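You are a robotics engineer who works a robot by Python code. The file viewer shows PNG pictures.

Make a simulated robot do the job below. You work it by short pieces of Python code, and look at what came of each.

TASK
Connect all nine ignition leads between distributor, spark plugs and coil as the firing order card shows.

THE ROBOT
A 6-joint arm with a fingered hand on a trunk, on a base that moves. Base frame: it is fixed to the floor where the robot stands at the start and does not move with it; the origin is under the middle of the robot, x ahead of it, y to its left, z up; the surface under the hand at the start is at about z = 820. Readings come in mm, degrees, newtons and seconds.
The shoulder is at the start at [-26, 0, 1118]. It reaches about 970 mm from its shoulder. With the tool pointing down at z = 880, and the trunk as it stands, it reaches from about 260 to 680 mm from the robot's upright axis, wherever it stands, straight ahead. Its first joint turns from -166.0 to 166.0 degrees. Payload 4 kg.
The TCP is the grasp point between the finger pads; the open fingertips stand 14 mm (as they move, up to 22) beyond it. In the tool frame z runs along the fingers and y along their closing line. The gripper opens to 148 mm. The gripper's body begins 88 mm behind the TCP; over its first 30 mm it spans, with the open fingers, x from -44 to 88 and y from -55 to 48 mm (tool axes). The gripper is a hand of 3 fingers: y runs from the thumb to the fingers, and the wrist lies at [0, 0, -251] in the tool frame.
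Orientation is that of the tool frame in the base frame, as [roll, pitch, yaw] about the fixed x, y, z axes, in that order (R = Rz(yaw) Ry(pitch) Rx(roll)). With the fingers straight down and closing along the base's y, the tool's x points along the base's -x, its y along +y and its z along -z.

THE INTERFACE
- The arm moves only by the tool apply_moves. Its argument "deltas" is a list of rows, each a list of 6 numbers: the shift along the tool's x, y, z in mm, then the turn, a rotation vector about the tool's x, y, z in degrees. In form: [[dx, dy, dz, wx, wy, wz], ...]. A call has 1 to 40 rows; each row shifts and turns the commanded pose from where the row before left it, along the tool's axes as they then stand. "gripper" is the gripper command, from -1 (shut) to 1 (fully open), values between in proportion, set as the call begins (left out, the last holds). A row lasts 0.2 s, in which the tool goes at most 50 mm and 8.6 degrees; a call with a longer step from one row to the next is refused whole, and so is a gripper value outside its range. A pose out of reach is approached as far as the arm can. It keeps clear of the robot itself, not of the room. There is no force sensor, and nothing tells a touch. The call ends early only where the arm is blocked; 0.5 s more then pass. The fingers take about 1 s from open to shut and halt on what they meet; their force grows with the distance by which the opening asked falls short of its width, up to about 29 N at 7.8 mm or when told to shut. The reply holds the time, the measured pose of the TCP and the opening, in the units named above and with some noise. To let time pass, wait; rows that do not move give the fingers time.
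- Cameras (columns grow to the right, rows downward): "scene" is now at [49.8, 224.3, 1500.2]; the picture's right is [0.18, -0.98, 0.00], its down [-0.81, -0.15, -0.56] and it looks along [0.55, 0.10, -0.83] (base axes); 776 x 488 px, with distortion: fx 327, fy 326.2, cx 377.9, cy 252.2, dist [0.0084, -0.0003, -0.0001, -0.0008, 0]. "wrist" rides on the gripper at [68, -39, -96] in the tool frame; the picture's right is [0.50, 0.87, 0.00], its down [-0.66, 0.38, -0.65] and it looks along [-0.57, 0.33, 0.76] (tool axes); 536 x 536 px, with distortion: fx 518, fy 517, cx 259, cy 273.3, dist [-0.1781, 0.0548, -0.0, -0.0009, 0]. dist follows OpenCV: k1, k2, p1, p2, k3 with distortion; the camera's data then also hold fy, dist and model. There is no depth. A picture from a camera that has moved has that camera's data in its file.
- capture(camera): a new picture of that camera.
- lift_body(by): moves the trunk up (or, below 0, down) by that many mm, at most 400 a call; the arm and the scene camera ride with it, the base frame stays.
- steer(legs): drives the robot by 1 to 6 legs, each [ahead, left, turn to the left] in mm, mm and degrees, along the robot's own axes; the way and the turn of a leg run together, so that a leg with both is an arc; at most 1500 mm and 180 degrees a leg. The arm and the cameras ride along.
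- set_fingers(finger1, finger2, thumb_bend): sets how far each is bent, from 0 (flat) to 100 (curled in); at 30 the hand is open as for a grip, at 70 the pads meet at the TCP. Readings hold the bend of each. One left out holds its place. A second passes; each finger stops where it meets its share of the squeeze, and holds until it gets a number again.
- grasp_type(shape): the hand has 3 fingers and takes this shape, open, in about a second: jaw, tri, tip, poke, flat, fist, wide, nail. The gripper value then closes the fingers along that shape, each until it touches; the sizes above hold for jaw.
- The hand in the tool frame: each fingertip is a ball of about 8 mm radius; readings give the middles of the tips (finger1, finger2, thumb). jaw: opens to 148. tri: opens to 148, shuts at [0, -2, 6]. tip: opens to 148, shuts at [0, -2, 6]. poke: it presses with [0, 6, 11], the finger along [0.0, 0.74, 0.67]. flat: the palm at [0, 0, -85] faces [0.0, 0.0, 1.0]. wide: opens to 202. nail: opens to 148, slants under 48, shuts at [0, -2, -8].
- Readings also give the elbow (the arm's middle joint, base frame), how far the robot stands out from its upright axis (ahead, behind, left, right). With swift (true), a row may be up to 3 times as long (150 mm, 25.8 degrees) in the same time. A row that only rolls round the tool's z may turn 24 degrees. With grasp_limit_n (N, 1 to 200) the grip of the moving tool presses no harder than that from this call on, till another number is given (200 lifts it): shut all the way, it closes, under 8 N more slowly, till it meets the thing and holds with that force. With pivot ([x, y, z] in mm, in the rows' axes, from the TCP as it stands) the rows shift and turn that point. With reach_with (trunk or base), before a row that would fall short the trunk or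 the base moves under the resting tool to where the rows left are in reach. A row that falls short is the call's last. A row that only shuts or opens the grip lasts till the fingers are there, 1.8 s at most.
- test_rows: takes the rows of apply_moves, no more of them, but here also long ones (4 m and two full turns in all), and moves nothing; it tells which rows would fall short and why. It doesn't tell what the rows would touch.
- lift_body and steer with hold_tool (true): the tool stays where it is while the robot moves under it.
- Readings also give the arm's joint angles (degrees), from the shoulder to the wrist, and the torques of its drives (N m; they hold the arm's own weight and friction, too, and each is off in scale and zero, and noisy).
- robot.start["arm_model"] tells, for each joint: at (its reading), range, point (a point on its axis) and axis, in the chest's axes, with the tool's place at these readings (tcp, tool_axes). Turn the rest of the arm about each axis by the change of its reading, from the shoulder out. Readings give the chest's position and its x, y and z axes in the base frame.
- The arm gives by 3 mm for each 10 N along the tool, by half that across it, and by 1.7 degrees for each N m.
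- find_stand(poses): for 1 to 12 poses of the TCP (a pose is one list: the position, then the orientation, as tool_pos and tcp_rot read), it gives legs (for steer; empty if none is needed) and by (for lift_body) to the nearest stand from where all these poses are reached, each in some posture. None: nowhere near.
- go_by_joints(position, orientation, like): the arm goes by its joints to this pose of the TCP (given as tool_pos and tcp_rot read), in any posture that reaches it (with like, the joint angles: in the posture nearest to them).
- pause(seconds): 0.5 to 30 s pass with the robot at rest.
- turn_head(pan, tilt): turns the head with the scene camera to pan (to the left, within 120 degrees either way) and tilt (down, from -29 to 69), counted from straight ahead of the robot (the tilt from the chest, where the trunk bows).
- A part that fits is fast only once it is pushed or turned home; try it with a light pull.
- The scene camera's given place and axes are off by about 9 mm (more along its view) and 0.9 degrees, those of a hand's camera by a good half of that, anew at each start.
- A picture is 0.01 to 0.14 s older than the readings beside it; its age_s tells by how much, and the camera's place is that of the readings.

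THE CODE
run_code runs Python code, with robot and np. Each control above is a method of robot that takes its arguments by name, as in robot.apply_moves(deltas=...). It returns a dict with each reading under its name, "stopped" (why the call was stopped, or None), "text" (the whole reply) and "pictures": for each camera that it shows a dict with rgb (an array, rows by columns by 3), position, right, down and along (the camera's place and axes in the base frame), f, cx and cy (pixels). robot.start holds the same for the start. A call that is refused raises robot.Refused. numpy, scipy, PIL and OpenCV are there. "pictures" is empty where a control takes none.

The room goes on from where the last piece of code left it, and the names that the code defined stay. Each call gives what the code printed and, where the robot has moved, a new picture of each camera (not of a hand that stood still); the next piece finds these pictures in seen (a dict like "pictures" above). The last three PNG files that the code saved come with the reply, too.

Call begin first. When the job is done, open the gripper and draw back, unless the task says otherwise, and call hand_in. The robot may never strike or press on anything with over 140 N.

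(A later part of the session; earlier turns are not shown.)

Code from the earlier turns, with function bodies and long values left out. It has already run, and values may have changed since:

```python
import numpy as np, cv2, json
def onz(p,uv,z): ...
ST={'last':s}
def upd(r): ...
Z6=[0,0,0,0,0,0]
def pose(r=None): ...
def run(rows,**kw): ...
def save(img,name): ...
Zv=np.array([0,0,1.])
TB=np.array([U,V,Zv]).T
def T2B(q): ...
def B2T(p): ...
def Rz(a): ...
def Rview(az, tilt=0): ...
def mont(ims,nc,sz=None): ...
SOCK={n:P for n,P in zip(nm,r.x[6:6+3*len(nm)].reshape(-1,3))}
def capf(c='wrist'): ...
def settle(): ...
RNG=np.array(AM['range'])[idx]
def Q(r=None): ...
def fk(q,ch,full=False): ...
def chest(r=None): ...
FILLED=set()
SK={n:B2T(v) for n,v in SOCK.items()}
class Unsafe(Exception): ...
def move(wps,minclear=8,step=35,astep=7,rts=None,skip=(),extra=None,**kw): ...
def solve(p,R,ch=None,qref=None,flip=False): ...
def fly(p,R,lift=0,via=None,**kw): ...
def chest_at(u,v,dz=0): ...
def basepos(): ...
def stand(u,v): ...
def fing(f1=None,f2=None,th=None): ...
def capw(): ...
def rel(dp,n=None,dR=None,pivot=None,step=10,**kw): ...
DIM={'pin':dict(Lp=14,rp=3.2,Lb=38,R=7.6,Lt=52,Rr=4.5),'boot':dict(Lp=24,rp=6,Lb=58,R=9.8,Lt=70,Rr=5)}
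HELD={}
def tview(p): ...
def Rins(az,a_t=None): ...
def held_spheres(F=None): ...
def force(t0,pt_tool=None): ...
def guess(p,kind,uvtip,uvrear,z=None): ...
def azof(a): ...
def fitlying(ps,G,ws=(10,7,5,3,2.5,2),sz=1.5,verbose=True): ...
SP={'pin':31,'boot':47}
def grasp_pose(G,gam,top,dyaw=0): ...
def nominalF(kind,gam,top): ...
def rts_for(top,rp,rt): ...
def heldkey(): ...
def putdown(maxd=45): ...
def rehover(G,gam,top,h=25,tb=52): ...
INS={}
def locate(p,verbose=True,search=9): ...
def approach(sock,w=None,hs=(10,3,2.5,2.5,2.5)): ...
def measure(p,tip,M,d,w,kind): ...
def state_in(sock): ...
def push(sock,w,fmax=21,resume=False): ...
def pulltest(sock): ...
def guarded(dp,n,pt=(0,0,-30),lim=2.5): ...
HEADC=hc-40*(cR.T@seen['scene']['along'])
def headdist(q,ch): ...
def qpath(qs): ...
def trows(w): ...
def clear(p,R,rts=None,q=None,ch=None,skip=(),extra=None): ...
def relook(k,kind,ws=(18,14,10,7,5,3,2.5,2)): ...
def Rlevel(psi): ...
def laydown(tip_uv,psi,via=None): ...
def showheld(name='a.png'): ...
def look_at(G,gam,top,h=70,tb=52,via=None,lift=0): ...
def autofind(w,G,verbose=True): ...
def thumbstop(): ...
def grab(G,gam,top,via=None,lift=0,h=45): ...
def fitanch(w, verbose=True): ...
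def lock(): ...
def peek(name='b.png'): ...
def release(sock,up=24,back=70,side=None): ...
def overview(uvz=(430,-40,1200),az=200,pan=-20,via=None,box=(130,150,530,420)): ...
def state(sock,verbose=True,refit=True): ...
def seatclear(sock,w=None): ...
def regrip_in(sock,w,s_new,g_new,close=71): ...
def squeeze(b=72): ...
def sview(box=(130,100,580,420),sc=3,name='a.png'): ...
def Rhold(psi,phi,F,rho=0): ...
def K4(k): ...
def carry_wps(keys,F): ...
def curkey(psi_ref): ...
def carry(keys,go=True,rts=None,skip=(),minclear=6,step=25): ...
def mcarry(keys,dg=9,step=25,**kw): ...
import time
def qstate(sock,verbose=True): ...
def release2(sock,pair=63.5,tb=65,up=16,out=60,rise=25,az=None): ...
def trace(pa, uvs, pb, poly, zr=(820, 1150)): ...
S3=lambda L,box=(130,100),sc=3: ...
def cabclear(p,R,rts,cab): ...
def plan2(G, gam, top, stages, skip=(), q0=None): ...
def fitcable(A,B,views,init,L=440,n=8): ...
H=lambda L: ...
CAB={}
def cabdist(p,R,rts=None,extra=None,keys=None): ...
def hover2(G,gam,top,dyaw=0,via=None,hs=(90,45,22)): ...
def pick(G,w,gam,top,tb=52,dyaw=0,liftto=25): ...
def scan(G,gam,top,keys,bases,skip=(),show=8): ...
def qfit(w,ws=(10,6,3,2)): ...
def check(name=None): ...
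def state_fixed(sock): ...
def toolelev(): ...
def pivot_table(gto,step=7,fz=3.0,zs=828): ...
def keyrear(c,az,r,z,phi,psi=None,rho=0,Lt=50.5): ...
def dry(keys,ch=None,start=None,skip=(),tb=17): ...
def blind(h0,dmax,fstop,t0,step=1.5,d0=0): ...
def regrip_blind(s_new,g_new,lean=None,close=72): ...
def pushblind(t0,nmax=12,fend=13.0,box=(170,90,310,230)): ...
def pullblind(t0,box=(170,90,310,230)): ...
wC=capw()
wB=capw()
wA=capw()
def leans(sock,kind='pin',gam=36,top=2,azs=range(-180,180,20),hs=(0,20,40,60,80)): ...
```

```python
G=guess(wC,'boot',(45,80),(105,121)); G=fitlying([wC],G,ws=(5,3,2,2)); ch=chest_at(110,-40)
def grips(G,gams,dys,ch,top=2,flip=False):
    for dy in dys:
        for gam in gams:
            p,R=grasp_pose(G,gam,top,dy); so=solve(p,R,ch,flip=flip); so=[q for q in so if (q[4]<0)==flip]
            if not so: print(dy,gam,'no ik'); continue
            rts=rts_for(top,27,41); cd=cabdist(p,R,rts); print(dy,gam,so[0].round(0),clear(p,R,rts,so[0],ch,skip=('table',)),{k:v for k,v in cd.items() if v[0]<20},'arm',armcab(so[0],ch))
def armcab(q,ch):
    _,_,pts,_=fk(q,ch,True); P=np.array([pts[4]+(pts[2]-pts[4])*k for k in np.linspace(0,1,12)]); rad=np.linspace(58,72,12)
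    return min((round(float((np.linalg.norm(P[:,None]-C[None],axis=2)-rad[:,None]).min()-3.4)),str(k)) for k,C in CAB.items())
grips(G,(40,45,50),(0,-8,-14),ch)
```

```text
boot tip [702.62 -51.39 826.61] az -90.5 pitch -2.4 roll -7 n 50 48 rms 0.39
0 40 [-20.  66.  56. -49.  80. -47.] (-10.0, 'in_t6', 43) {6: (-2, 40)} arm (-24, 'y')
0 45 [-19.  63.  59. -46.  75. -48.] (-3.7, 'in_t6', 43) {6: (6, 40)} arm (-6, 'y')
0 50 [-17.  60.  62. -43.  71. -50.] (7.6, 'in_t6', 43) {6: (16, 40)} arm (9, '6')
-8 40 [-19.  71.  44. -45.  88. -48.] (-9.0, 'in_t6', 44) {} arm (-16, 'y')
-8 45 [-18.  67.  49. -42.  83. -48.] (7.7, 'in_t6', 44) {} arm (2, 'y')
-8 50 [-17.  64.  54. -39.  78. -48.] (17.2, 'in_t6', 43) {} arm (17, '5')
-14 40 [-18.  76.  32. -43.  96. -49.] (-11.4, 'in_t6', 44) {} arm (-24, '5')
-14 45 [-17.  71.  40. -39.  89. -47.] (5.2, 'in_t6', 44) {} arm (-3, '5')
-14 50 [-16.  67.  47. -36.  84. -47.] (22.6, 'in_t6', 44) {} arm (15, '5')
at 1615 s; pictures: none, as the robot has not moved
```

```python
I3=(np.zeros(3),np.eye(3)); p0_,R0_,pts0,axs0=fk(np.zeros(6),I3,True); print(np.array(pts0).round(1)); print(np.array(axs0).round(3)); print(p0_.round(1),R0_.round(3)); print(chest(),basepos(),HEADC)
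```

```text
[[  30.     0.  -167.5]
 [  30.     0.     0. ]
 [  68.     0.   374.4]
 [  29.9    0.   485. ]
 [  30.     0.   720. ]
 [  29.9    0.   790. ]]
[[ 0.  0. -1.]
 [-0.  1.  0.]
 [-0.  1.  0.]
 [-0. -0.  1.]
 [-0.  1. -0.]
 [ 0. -0.  1.]]
[ 29.9   0.  970.7] [[-0. -1.  0.]
 [ 1. -0. -0.]
 [ 0.  0.  1.]]
(array([ -38.3,  196.2, 1121.1]), array([[ 0.96, -0.23,  0.14],
       [ 0.23,  0.97,  0.03],
       [-0.14,  0.  ,  0.99]])) (array([ 64.29, 201.1 ]), 0.1999999999999993) [ 27.12 200.05 423.32]
at 1615 s; pictures: none, as the robot has not moved
```

```python
def aik(P,Rs,C,cR,flip=False):
    # P (n,3), Rs (n,3,3), C (m,3) chest places -> q (m,n,6), reach margin, head distance
    W=((P-250.7*Rs[:,:,2])[None]-C[:,None])@cR; x=W[...,0]-30; y=W[...,1]; z=W[...,2]; q1=-np.arctan2(y,x); r=np.hypot(x,y)
    a1=np.arctan2(38,374.4);L1=np.hypot(38,374.4);a2=np.arctan2(-38,345.6);L2=np.hypot(38,345.6); D=np.hypot(r,z)
    de=np.arccos(np.clip((D*D-L1*L1-L2*L2)/(2*L1*L2),-1,1)); q3=de+a1-a2; q2=np.arctan2(r,z)-np.arctan2(L2*np.sin(de),L1+L2*np.cos(de))-a1
    c,s=np.cos(-q1),np.sin(-q1); cb,sb=np.cos(q2+q3),np.sin(q2+q3); Z=np.zeros_like(c)
    R3=np.stack([np.stack([c*cb,-s,c*sb],-1),np.stack([s*cb,c,s*sb],-1),np.stack([-sb,Z,cb],-1)],-2)
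    M=np.swapaxes(R3,-1,-2)@(cR.T@Rs@R0_.T)[None]; sg=-1 if flip else 1
    q5=sg*np.arccos(np.clip(M[...,2,2],-1,1)); q4=np.arctan2(sg*M[...,1,2],sg*M[...,0,2]); q6=np.arctan2(sg*M[...,2,1],-sg*M[...,2,0])
    q=np.degrees(np.stack([q1,q2,q3,q4,q5,q6],-1)); er=L1*np.sin(q2+a1); E=np.stack([30+er*c,er*s,L1*np.cos(q2+a1)],-1); S=np.array([30.,0,0])
    def seg(a,b): d=b-a; t=np.clip(((HEADC-a)*d).sum(-1)/(d*d).sum(-1),0,1); return np.linalg.norm(HEADC-a-t[...,None]*d,axis=-1)
    return q,L1+L2-D,np.minimum(seg(S+0*E,E),seg(E,W))-150
p,R=pose(); print(aik(p[None],R[None],chest()[0][None],chest()[1])[0].round(1),Q())
GU=np.arange(-200,121,40.); GV=np.arange(-520,641,40.); GB=np.array([(u,v) for u in GU for v in GV])
def margins(W,flip,dz=0):
    c,cR=chest(); b=basepos()[0]; C=c+np.c_[GB-b,np.full(len(GB),dz)]@TB.T
    q,rm,hd=aik(np.array([w[0] for w in W]),np.array([w[1] for w in W]),C,cR,flip)
    qm=np.minimum(q-RNG[:,0],RNG[:,1]-q); qm[...,2]=np.minimum(qm[...,2]*1.5,60); qm=qm.min(-1)
    return np.minimum.reduce([qm,np.abs(q[...,4])-6,hd/1.3,(rm-4)*1.2]),q
def bases(W,flip=False,b0=None,need=12,dz=0,verbose=True):
    # fewest base moves that keep every margin above need; the base moves under the resting tool
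    m,q=margins(W,flip,dz); n=len(W); from scipy import ndimage as ndi
    ok=m>=need; run_=np.zeros((len(GB),n+1),int)
    for k in range(n-1,-1,-1): run_[:,k]=np.where(ok[:,k],run_[:,k+1]+1,0)
    out=[]; k=0; cur=None if b0 is None else int(np.argmin(np.linalg.norm(GB-b0,axis=1)))
    while k<n:
        cand=np.where(ok[:,k])[0]
        if cur is not None:
            cand=[j for j in cand if all(m[int(np.argmin(np.linalg.norm(GB-(GB[cur]+(GB[j]-GB[cur])*t),axis=1))),k]>=min(need-5,m[cur,k]-1) for t in np.linspace(0.1,0.9,9))]
        if not len(cand): print('stuck at',k,'best',m[:,k].max().round(1)); return None
        L=max(run_[j,k] for j in cand); best=[j for j in cand if run_[j,k]>=L-(0 if k+L>=n else 2)]
        j=max(best,key=lambda j:min(m[j,k:k+run_[j,k]].min(),25)-(0 if cur is None else 0.01*np.linalg.norm(GB[j]-GB[cur]))); e=k+run_[j,k]
        if e<n and e-k<4: print('no progress at',k); return None
        e2=e if e>=n else e-3; out.append((k,e2,tuple(GB[j])))
        if verbose: print('wp %d-%d base'%(k,e2),GB[j],'margin %.0f'%m[j,k:e2].min(),'tool from',B2T(W[k][0]).round(0),'q',q[j,k].round(0),'->',q[j,e2-1].round(0))
        cur=j; k=n if e>=n else e2-1
    return out
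def nomW(G,gam,keys,dyaw=0,top=2):
    F=nominalF(G['kind'],gam,top); p,R=grasp_pose(G,gam,top,dyaw); psi=azof(G['a'])+dyaw; psi+=360*round((keys[0][1]-psi)/360); t0=B2T(p+R@F['tip'])
    return [(p+Zv*90,R),(p+Zv*45,R),(p,R)]+carry_wps([(t0,psi,0),(t0+[0,0,25],psi,0)]+keys,F)
kb=[([705,-150,880],-90,0),([690,-260,930],-90,5),([610,-410,950],-97,10),([540,-470,1100],-105,15),([415,-480,1215],-115,25),([310,-330,1220],-150,30),([320,-180,1170],-170,40),([350,0,1080],-180,60),([372,110,990],-185,85),(SK['w3']+[0,0,15],-185,90),(SK['w3']+[0,0,-30],-185,90)]
t=time.time(); o=bases(nomW(G,52,kb,-4)); print(time.time()-t)
```

```text
[[[  4.9  -5.7  93.6   0.7  83.7 -65. ]]] [  5.   -5.7  93.7   0.8  83.5 -65.1]
wp 0-65 base [ 80. -80.] margin 19 tool from [703.  -6. 929.] q [-19.  62.  42. -37.  88. -58.] -> [ -7. -29. 131.  -3.  53.   5.]
wp 64-81 base [-160. -160.] margin 25 tool from [ 360.  -53. 1153.] q [-13.  10.  90.  -6.  57.  13.] -> [ -41.   34.  111. -108.   41.  141.]
0.07040715217590332
at 1615 s; pictures: none, as the robot has not moved
```

```python
ims=[]
for pan in (118,-118):
    upd(robot.turn_head(pan=pan,tilt=50)); ims.append(capf('scene')['rgb'])
upd(robot.turn_head(pan=-20,tilt=52)); save(np.hstack(ims),'a.png')
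def standhold(u,v):
    b,h=basepos(); d=Rz(-h)[:2,:2]@(np.array([u,v])-b); p0=pose()[0]
    r=upd(robot.steer(legs=[[float(d[0]),float(d[1]),0.]],hold_tool=True)); print('   base',basepos()[0].round(0),'tool moved',B2T(pose()[0]-p0).round(1),r['stopped'])
    if r['stopped']: raise Unsafe(r['text'])
def carry2(keys,dg=9,step=28,need=12,skip=(),minclear=6,go=True,chk=True):
    F=HELD['F']; k0=curkey(keys[0][1]); W=[]; ends=[]
    for k in keys: W+=carry_wps([k0,k],F); ends.append(len(W)-1); k0=k
    flip=Q()[4]<0; m,_=margins(W,flip); b=basepos()[0]
    _,rm,hd=aik(np.array([x[0] for x in W]),np.array([x[1] for x in W]),chest()[0][None],chest()[1],flip)
    o=bases([pose()]+W,flip,b,need)
    if o is None: raise Unsafe('no base plan')
    if not go: return o
    mv={s-1:bb for s,e,bb in o}; g0=F['g']; ims=[]; buf=[]; ok=True
    j0=int(np.argmin(np.linalg.norm(GB-b,axis=1)))
    if len(o)==1 and m[j0].min()>=need and np.linalg.norm(GB[j0]-b)<30: mv={}
    if -1 in mv and np.linalg.norm(np.array(mv[-1])-b)>25: standhold(*mv[-1])
    for i,x in enumerate(W):
        buf.append(x)
        if i in ends or i in mv:
            t=trows(buf[2::3]+[buf[-1]])
            if not t.startswith('every'): raise Unsafe(t)
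            move(buf,step=step,astep=7,extra=held_spheres(),minclear=minclear,skip=skip); buf=[]
            if i in mv: standhold(*mv[i])
            if i in ends and chk:
                F,im=check(); ims.append(im); good=F['inl']>0.72*F['n'] and F['n']>30
                if good: HELD['F']=F
                if abs(F['g']-g0)>dg or not good: print('STOP at',keys[ends.index(i)]); ok=False; break
    if ims: save(mont(ims,min(len(ims),4),(400,400)),'b.png')
    return ok
```

```text
at 1623 s; pictures: scene, wrist, a.png
```

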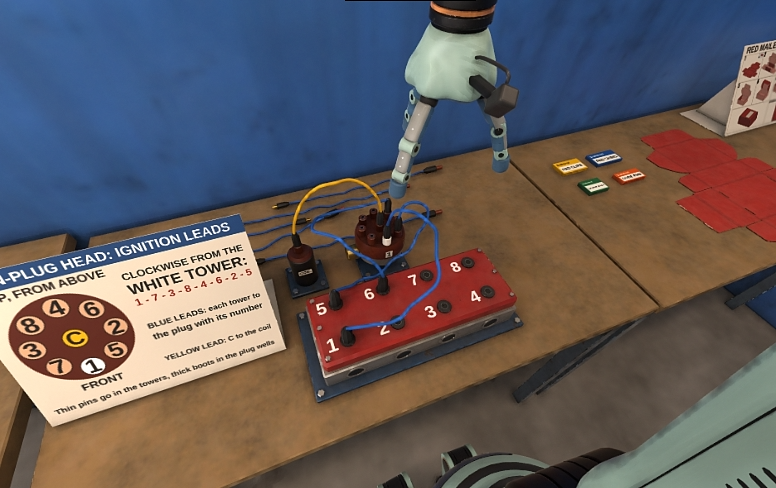

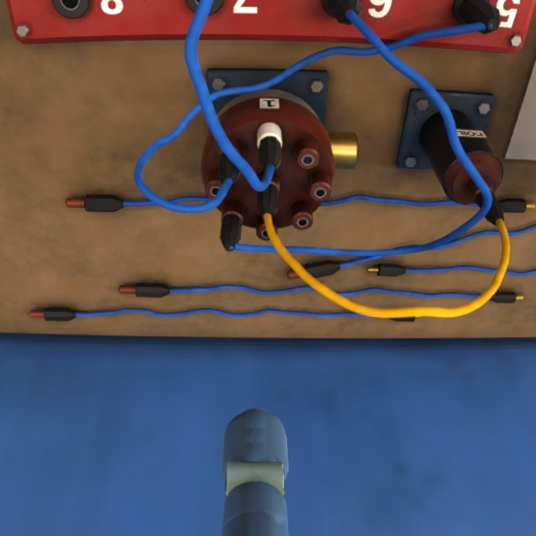

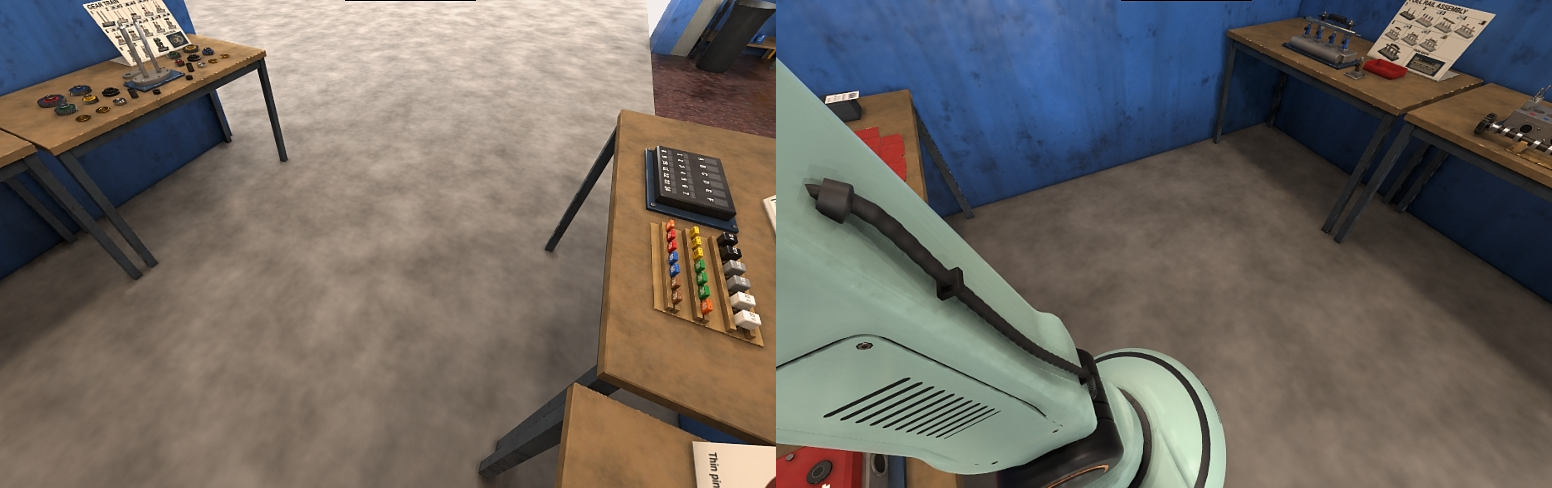

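```python
print({k:v for k,v in ST['last'].items() if 'out' in k or 'stand' in k})
stand(90,-70); SP['boot']=50.5; G,w=hover2(G,52,2,-4,via=[T2B([600,-90,1150])]); w=pick(G,w,52,2,dyaw=-4); SP['boot']=49; showheld('b.png'); print(curkey(-90),Q())
```

```text
{'stands out': [466.0, 283.0, 353.0, 260.0]}
base (array([ 95.79, -70.32]), -0.20000000000000107) None
boot tip [700.76 -52.42 826.18] az -91.5 pitch -1.2 roll 3 n 98 95 rms 0.25
boot tip [702.78 -52.85 827.53] az -91.5 pitch -0.7 roll 1 n 129 122 rms 0.27
boot tip [701.42 -53.04 826.06] az -91.7 pitch -0.5 roll -0 n 126 118 rms 0.37
(15.2, 'in_t6', 43)
pre [23.48 23.84] touch after 7.0 [0.46 0.23 2.32] [22.29 22.39]
in hand: tip [ -1.65 -33.67  41.55] gam 53.0 yaw -2.8 s 50.7 off [-0.04  2.72] n 122 114 rms 0.34
bend [63.0, 66.0, 52.0] r [17.59 14.15 40.9 ] z [10.   7.8  5.9] side [-2.53  3.9   0.9 ] gap 36.1
(array([698.16, -57.94, 853.23]), -92.43766432843988, -0.589609178346126, 2.1089189623660616) [-18.4  63.9  47.6 -37.   80.7 -53.4]
at 1656 s; pictures: scene, wrist, a.png, b.png
```

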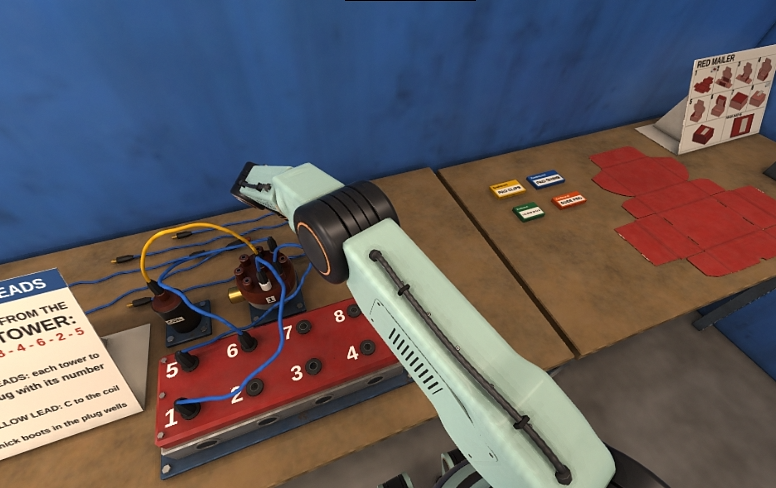

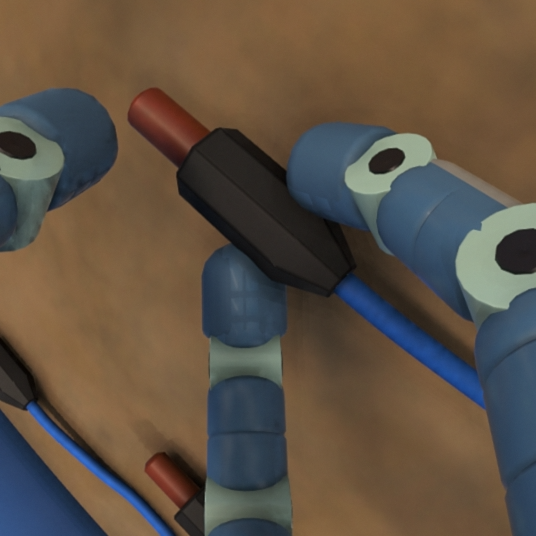

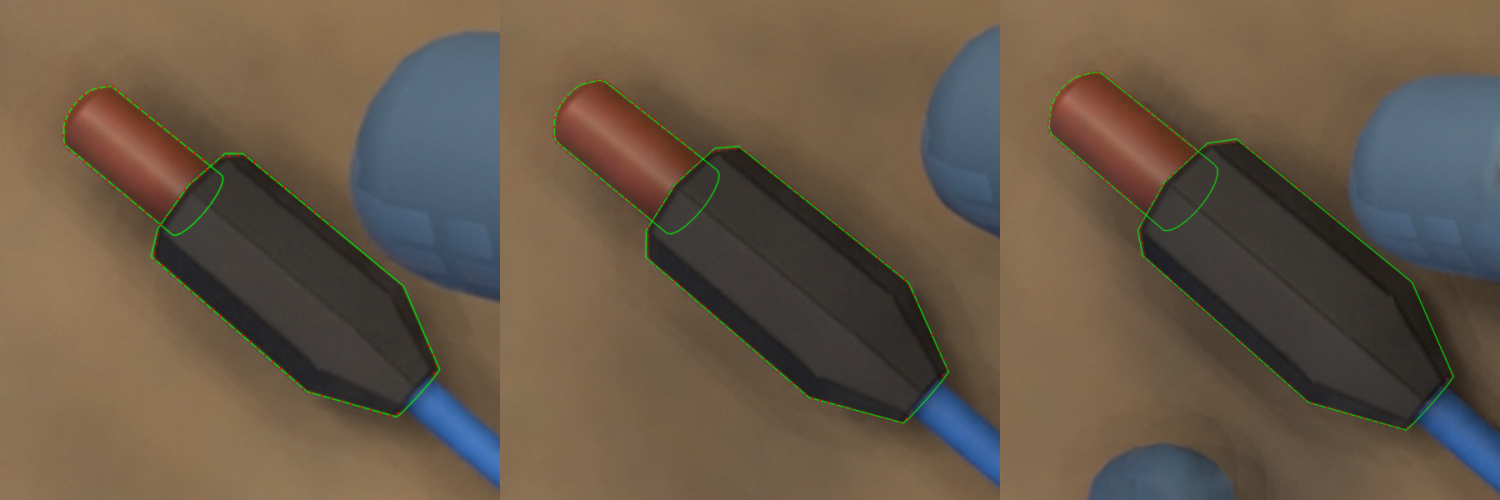

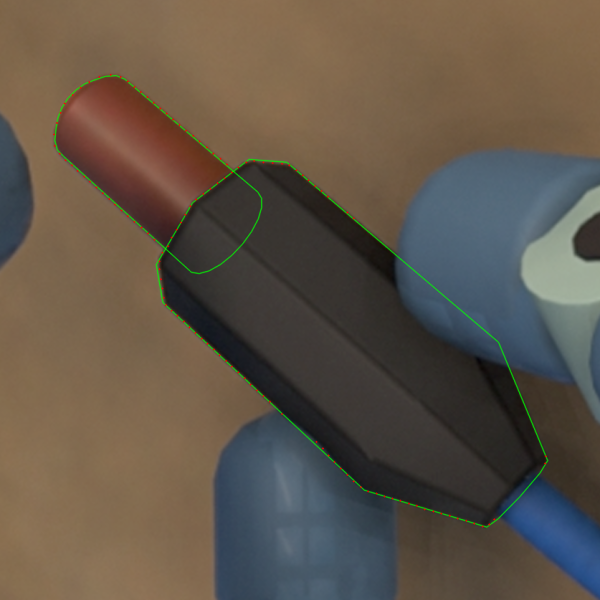

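```python
s_=capf('scene'); print(B2T(onz(s_,(575,357),819)),B2T(onz(s_,(436,168),819)))
GB=np.array([(u,v) for u in GU for v in GV if not ((v<-85 or v>565) and u>-35)])
ok=carry2(kb[:3]); w=capw(); save(w['rgb'],'c.png'); sview((100,150,600,420),3)
```

```text
[ 240.47 -383.34  819.  ] [ 926.59 -408.36  819.  ]
wp 0-20 base [ 80. -40.] margin 30 tool from [701.  -6. 866.] q [-16.  65.  45. -37.  80. -57.] -> [ 20.  40.  73. -29.  56. -84.]
  gam 53.9 yaw -2.7 s 50.7 off 2.6 121 134 side [-2.5  3.9  0.9] r [17.6 14.1 40.9]
  gam 55.7 yaw -2.5 s 50.6 off 2.6 127 139 side [-2.5  3.9  0.9] r [17.6 14.1 40.9]
  gam 57.1 yaw -2.5 s 50.5 off 2.3 124 139 side [-2.5  3.9  0.9] r [17.6 14.1 40.9]
at 1661 s; pictures: scene, wrist, b.png, c.png, a.png
```

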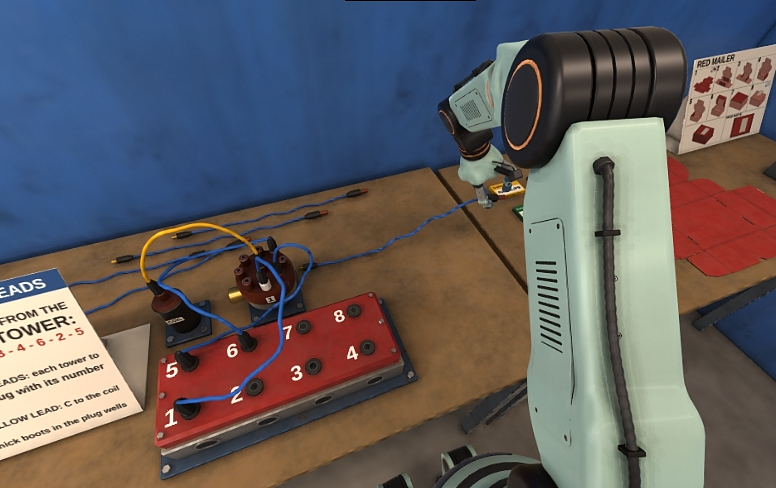

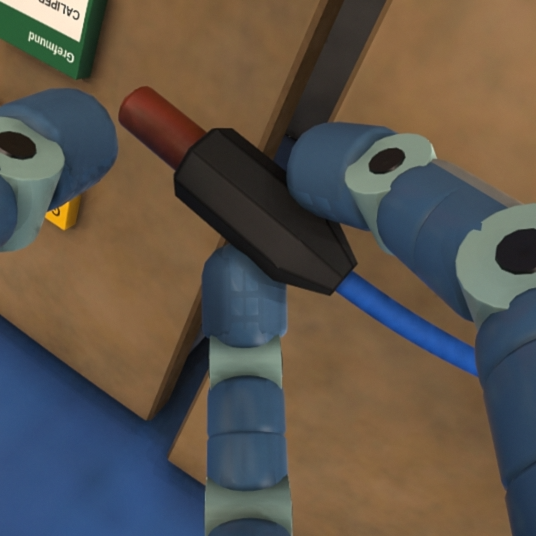

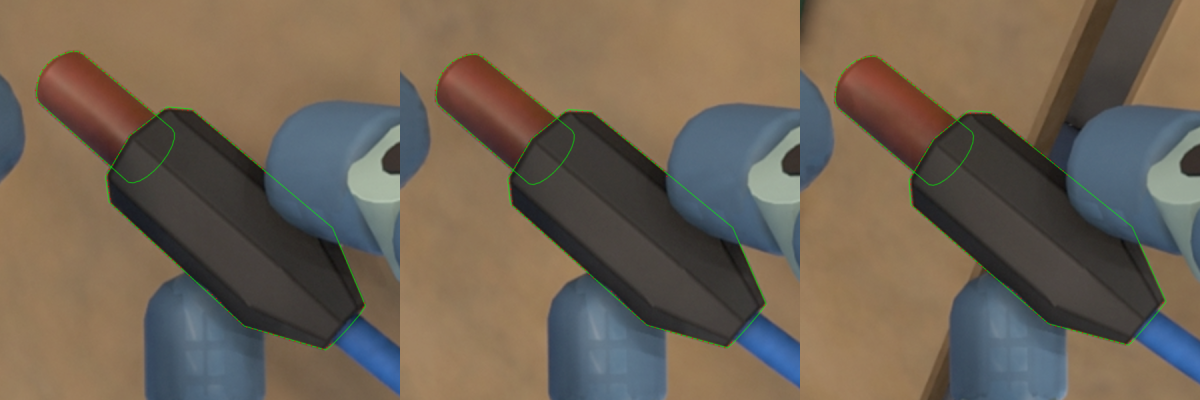

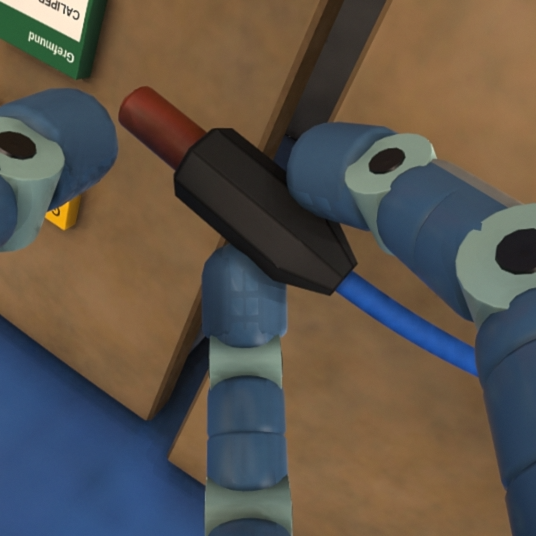

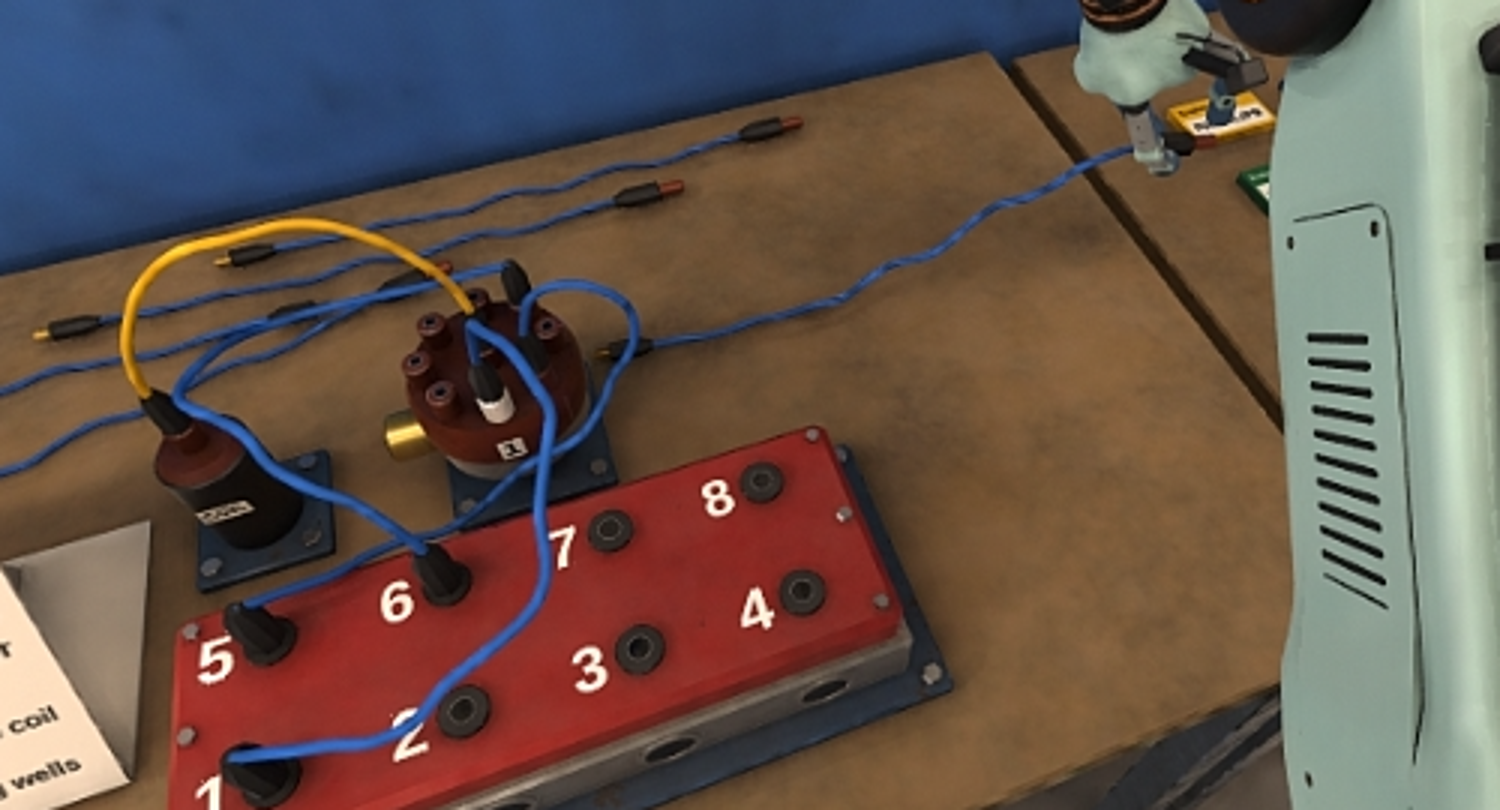

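```python
ok=carry2([([470,-340,870],-112,0,0)],dg=20); k=heldkey(); putdown(); HELD.pop('F'); G,w=relook(k,'boot')
p,R=grasp_pose(G,37,2); move([(pose()[0]+Zv*20,pose()[1]),(p+Zv*45,R)],step=15,astep=5,minclear=2); settle(); G=autofind(capw(),G); G,w=rehover(G,37,2); w=pick(G,w,37,2); i1=showheld(None); lock(); save(mont([i1,showheld(None)],2),'b.png'); print(curkey(-110)); sview((100,150,600,420),3)
```

```text
wp 0-10 base [ 80. -80.] margin 43 tool from [ 615. -362.  972.] q [ 17.  38.  77. -30.  56. -79.] -> [ 10.  35. 104. -43.  49. -42.]
  gam 56.9 yaw -1.2 s 50.7 off 2.4 124 142 side [-2.5  3.9  0.9] r [17.6 14.1 40.9]
put down 7.5 [-0.59  0.99  2.61]
boot tip [ 482.37 -331.76  813.14] az -95.7 pitch -34.4 roll -18 n 43 25 rms 1.11
boot tip [ 457.18 -338.55  826.22] az -132.5 pitch -1.4 roll -0 n 96 93 rms 0.29
boot tip [ 457.67 -338.03  825.58] az -133.6 pitch 0.2 roll 1 n 109 109 rms 0.28
(136.2, 'engine', 43)
pre [23.09 23.1 ] touch after 7.0 [-0.26 -0.47  2.13] [23.09 23.1 ]
in hand: tip [ -0.32 -24.01  47.78] gam 38.8 yaw -0.0 s 48.3 off [-0.69  1.98] n 126 122 rms 0.29
bend [64.0, 65.0, 52.0] r [16.28 15.79 40.6 ] z [9.4 8.4 5.6] side [-4.2   3.46  0.4 ] gap 34.2
thumb 67.1
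anchored: tip moved [0.   0.59 0.34] gam 38.3 91 85 rms 0.39
(array([ 452.34, -340.97,  855.54]), -133.8973469358671, -1.3797805731118065, -0.4164162942002747)
at 1700 s; pictures: scene, wrist, b.png, a.png
```

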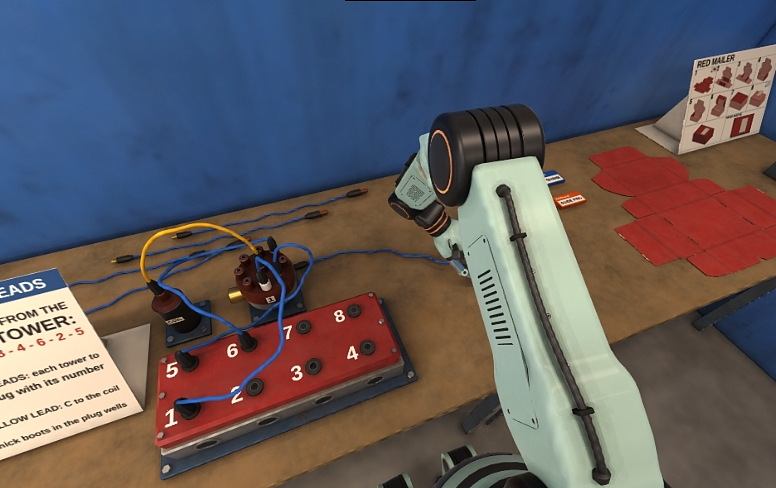

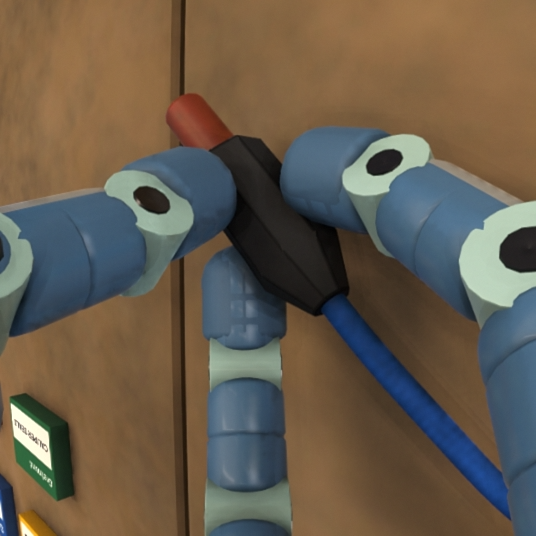

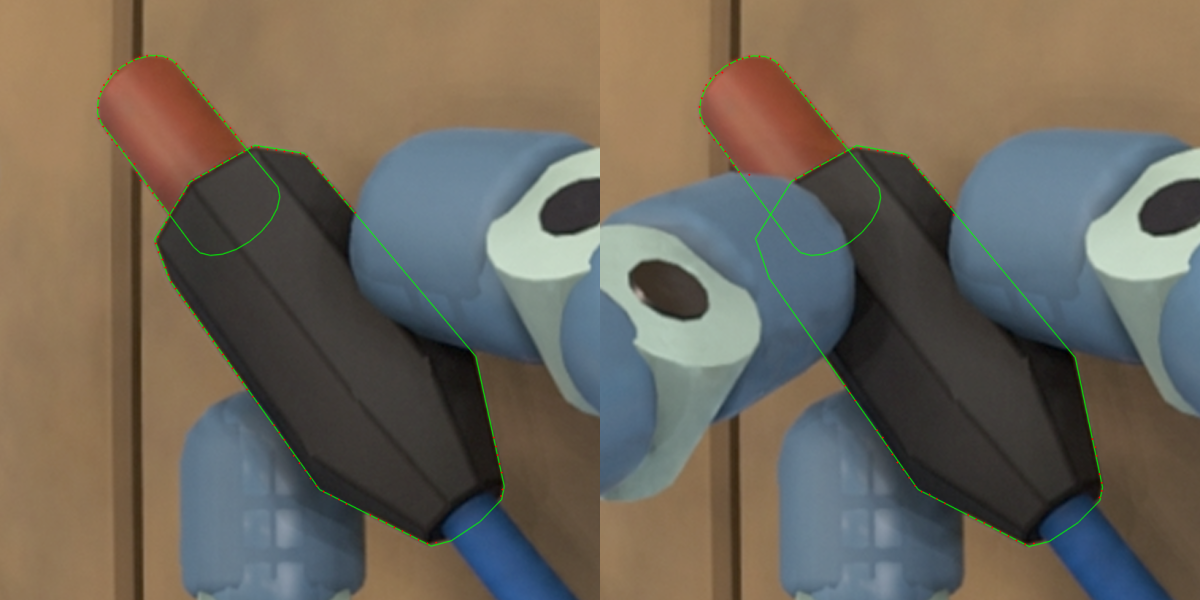

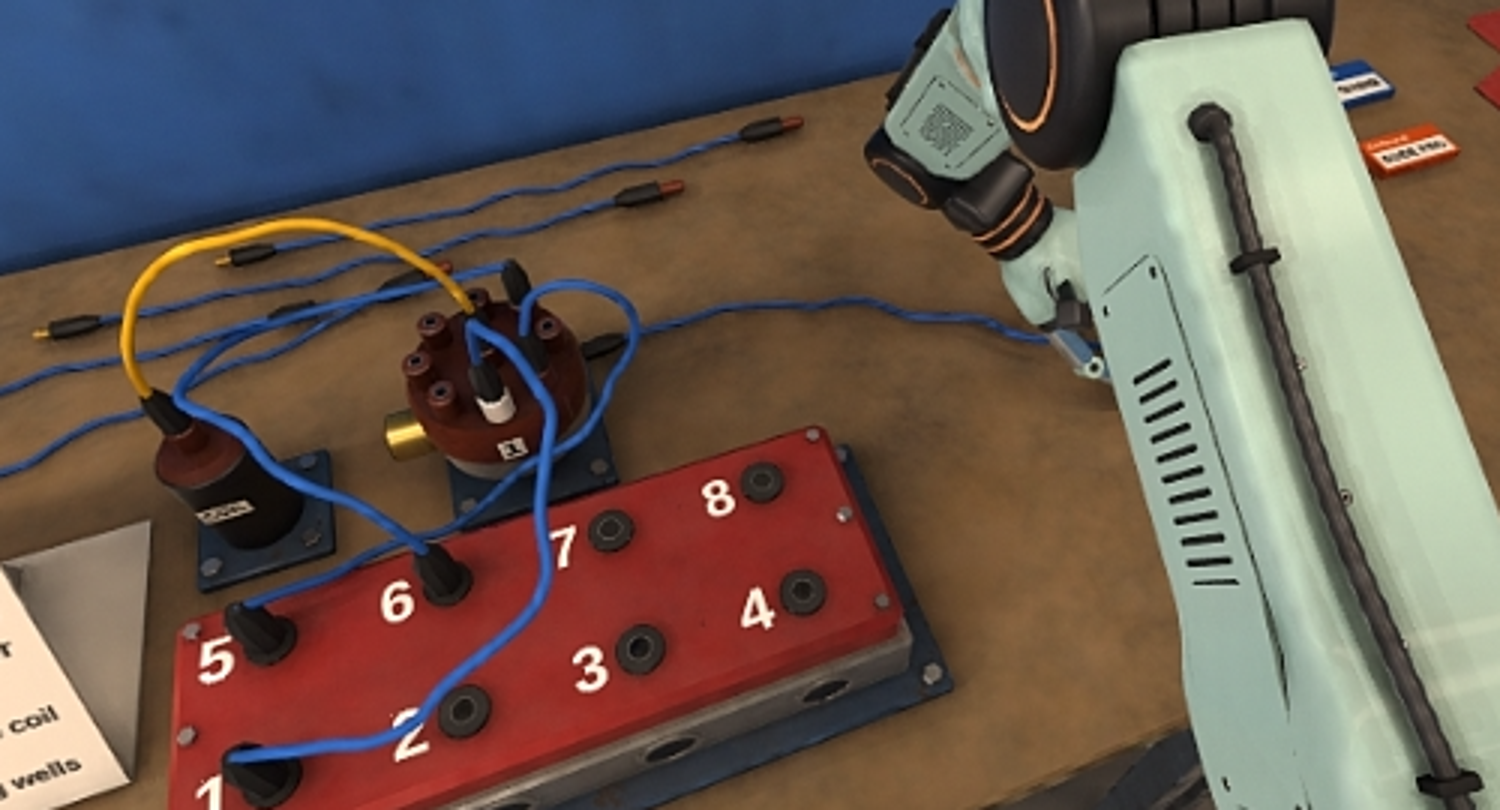

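```python
import inspect
s_=sview((60,60,720,460),2.2); F,im=check('b.png'); print(curkey(-134),basepos(),Q().round(0))
```

```text
gam 38.4 yaw 0.2 s 49.1 off 2.0 86 91 side [-2.3  3.5  0.2] r [16.  15.8 13.4]
(array([ 452.34, -340.97,  855.54]), -133.8973469358671, -1.3797805731118065, -0.4164162942002747) (array([ 95.75, -70.52]), -0.20000000000000107) [  9.  51.  86. -41.  76. -29.]
at 1700 s; pictures: a.png, b.png
```

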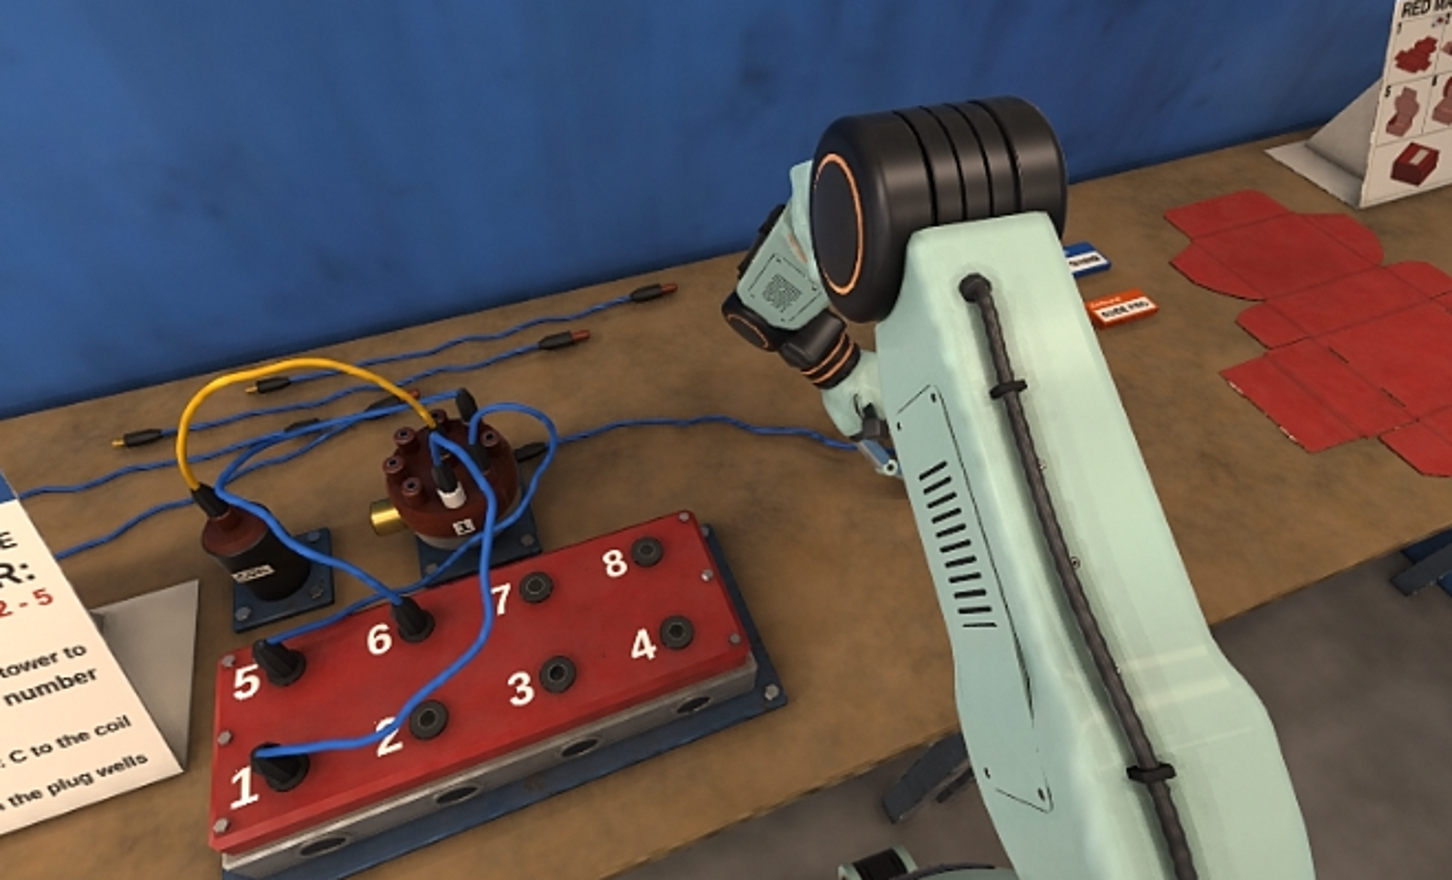

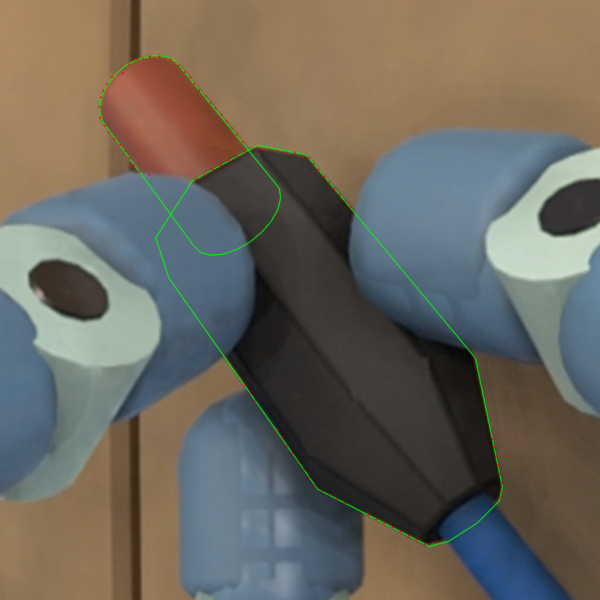

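```python
print(kb)
w3=SK['w3']; print(w3)
keys=[((450,-400,1000),-125,8),((430,-450,1150),-118,18),((400,-440,1215),-122,25),((310,-330,1220),-150,30),((320,-180,1170),-170,40),((350,0,1080),-180,60),((372,110,990),-185,85),((376,131,945),-185,90)]
print(carry2(keys,go=False))
leans('w3','boot',38,azs=range(140,280,15))
```

```text
[([705, -150, 880], -90, 0), ([690, -260, 930], -90, 5), ([610, -410, 950], -97, 10), ([540, -470, 1100], -105, 15), ([415, -480, 1215], -115, 25), ([310, -330, 1220], -150, 30), ([320, -180, 1170], -170, 40), ([350, 0, 1080], -180, 60), ([372, 110, 990], -185, 85), (array([376.12, 131.21, 939.16]), -185, 90), (array([376.12, 131.21, 894.16]), -185, 90)]
[376.12 131.21 924.16]
wp 0-52 base [  0. -80.] margin 15 tool from [ 488. -303.  866.] q [  7.  64.  56. -39.  90. -39.] -> [-36.  -4. 132. -50.  31.  80.]
wp 51-56 base [-160. -160.] margin 26 tool from [ 365.   95. 1056.] q [-33.  20.  98. -37.  37.  62.] -> [-38.  26. 102. -67.  32.  97.]
[(0, np.int64(52), (np.float64(0.0), np.float64(-80.0))), (np.int64(51), np.int64(56), (np.float64(-160.0), np.float64(-160.0)))]
140 (5.9, 'engine', 16) seat {1: (-9, 6)} way {1: (-9, 6)}
155 (5.9, 'engine', 16) seat {1: (-4, 5)} way {1: (-6, 3)}
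170 (5.9, 'engine', 16) seat {1: (5, 5)} way {1: (-9, 4)}
185 (5.9, 'engine', 16) seat {} way {}
200 (5.9, 'engine', 16) seat {} way {}
215 (5.9, 'engine', 16) seat {} way {}
230 (5.9, 'engine', 16) seat {} way {}
245 (5.9, 'engine', 16) seat {} way {}
260 (5.9, 'engine', 16) seat {} way {}
275 (5.9, 'engine', 16) seat {} way {}
at 1700 s; pictures: none, as the robot has not moved
```

```python
keys=[((450,-400,1000),-125,5),((430,-450,1150),-118,10),((400,-440,1215),-122,15),((330,-350,1215),-150,20),((320,-180,1170),-190,30,15),((350,0,1080),-235,45,65),((372,110,990),-250,80,88),((376,131,945),-250,90,88)]
print(carry2(keys,go=False))
standhold(0,-120)
ok=carry2(keys[:2],dg=7); s_=sview((200,60,776,460),2.2)
```

```text
wp 0-51 base [120.   0.] margin 13 tool from [ 488. -303.  866.] q [ 16.  50.  88. -46.  72. -32.] -> [ 46. -10. 128.  37.  83. -57.]
wp 50-69 base [-80. 200.] margin 18 tool from [ 361.  -63. 1136.] q [ 46.  32.  68.  37.  97. -45.] -> [  21.    8.  133.   91.   25. -122.]
[(0, np.int64(51), (np.float64(120.0), np.float64(0.0))), (np.int64(50), np.int64(69), (np.float64(-80.0), np.float64(200.0)))]
   base [  -4. -120.] tool moved [0.3 1.3 0. ] None
wp 0-17 base [  0. -80.] margin 25 tool from [ 489. -302.  866.] q [  7.  63.  58. -39.  90. -39.] -> [ 19.  27.  69. -39.  85. -75.]
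   base [ -0. -82.] tool moved [ 0.8 -1.5 -0.2] None
  gam 39.8 yaw -0.2 s 48.9 off 2.0 88 92 side [-2.3  3.5  0.2] r [16.  15.8 13.4]
  gam 40.9 yaw -0.0 s 49.0 off 2.3 89 93 side [-2.3  3.5  0.2] r [16.  15.8 13.4]
at 1710 s; pictures: scene, wrist, b.png, a.png
```

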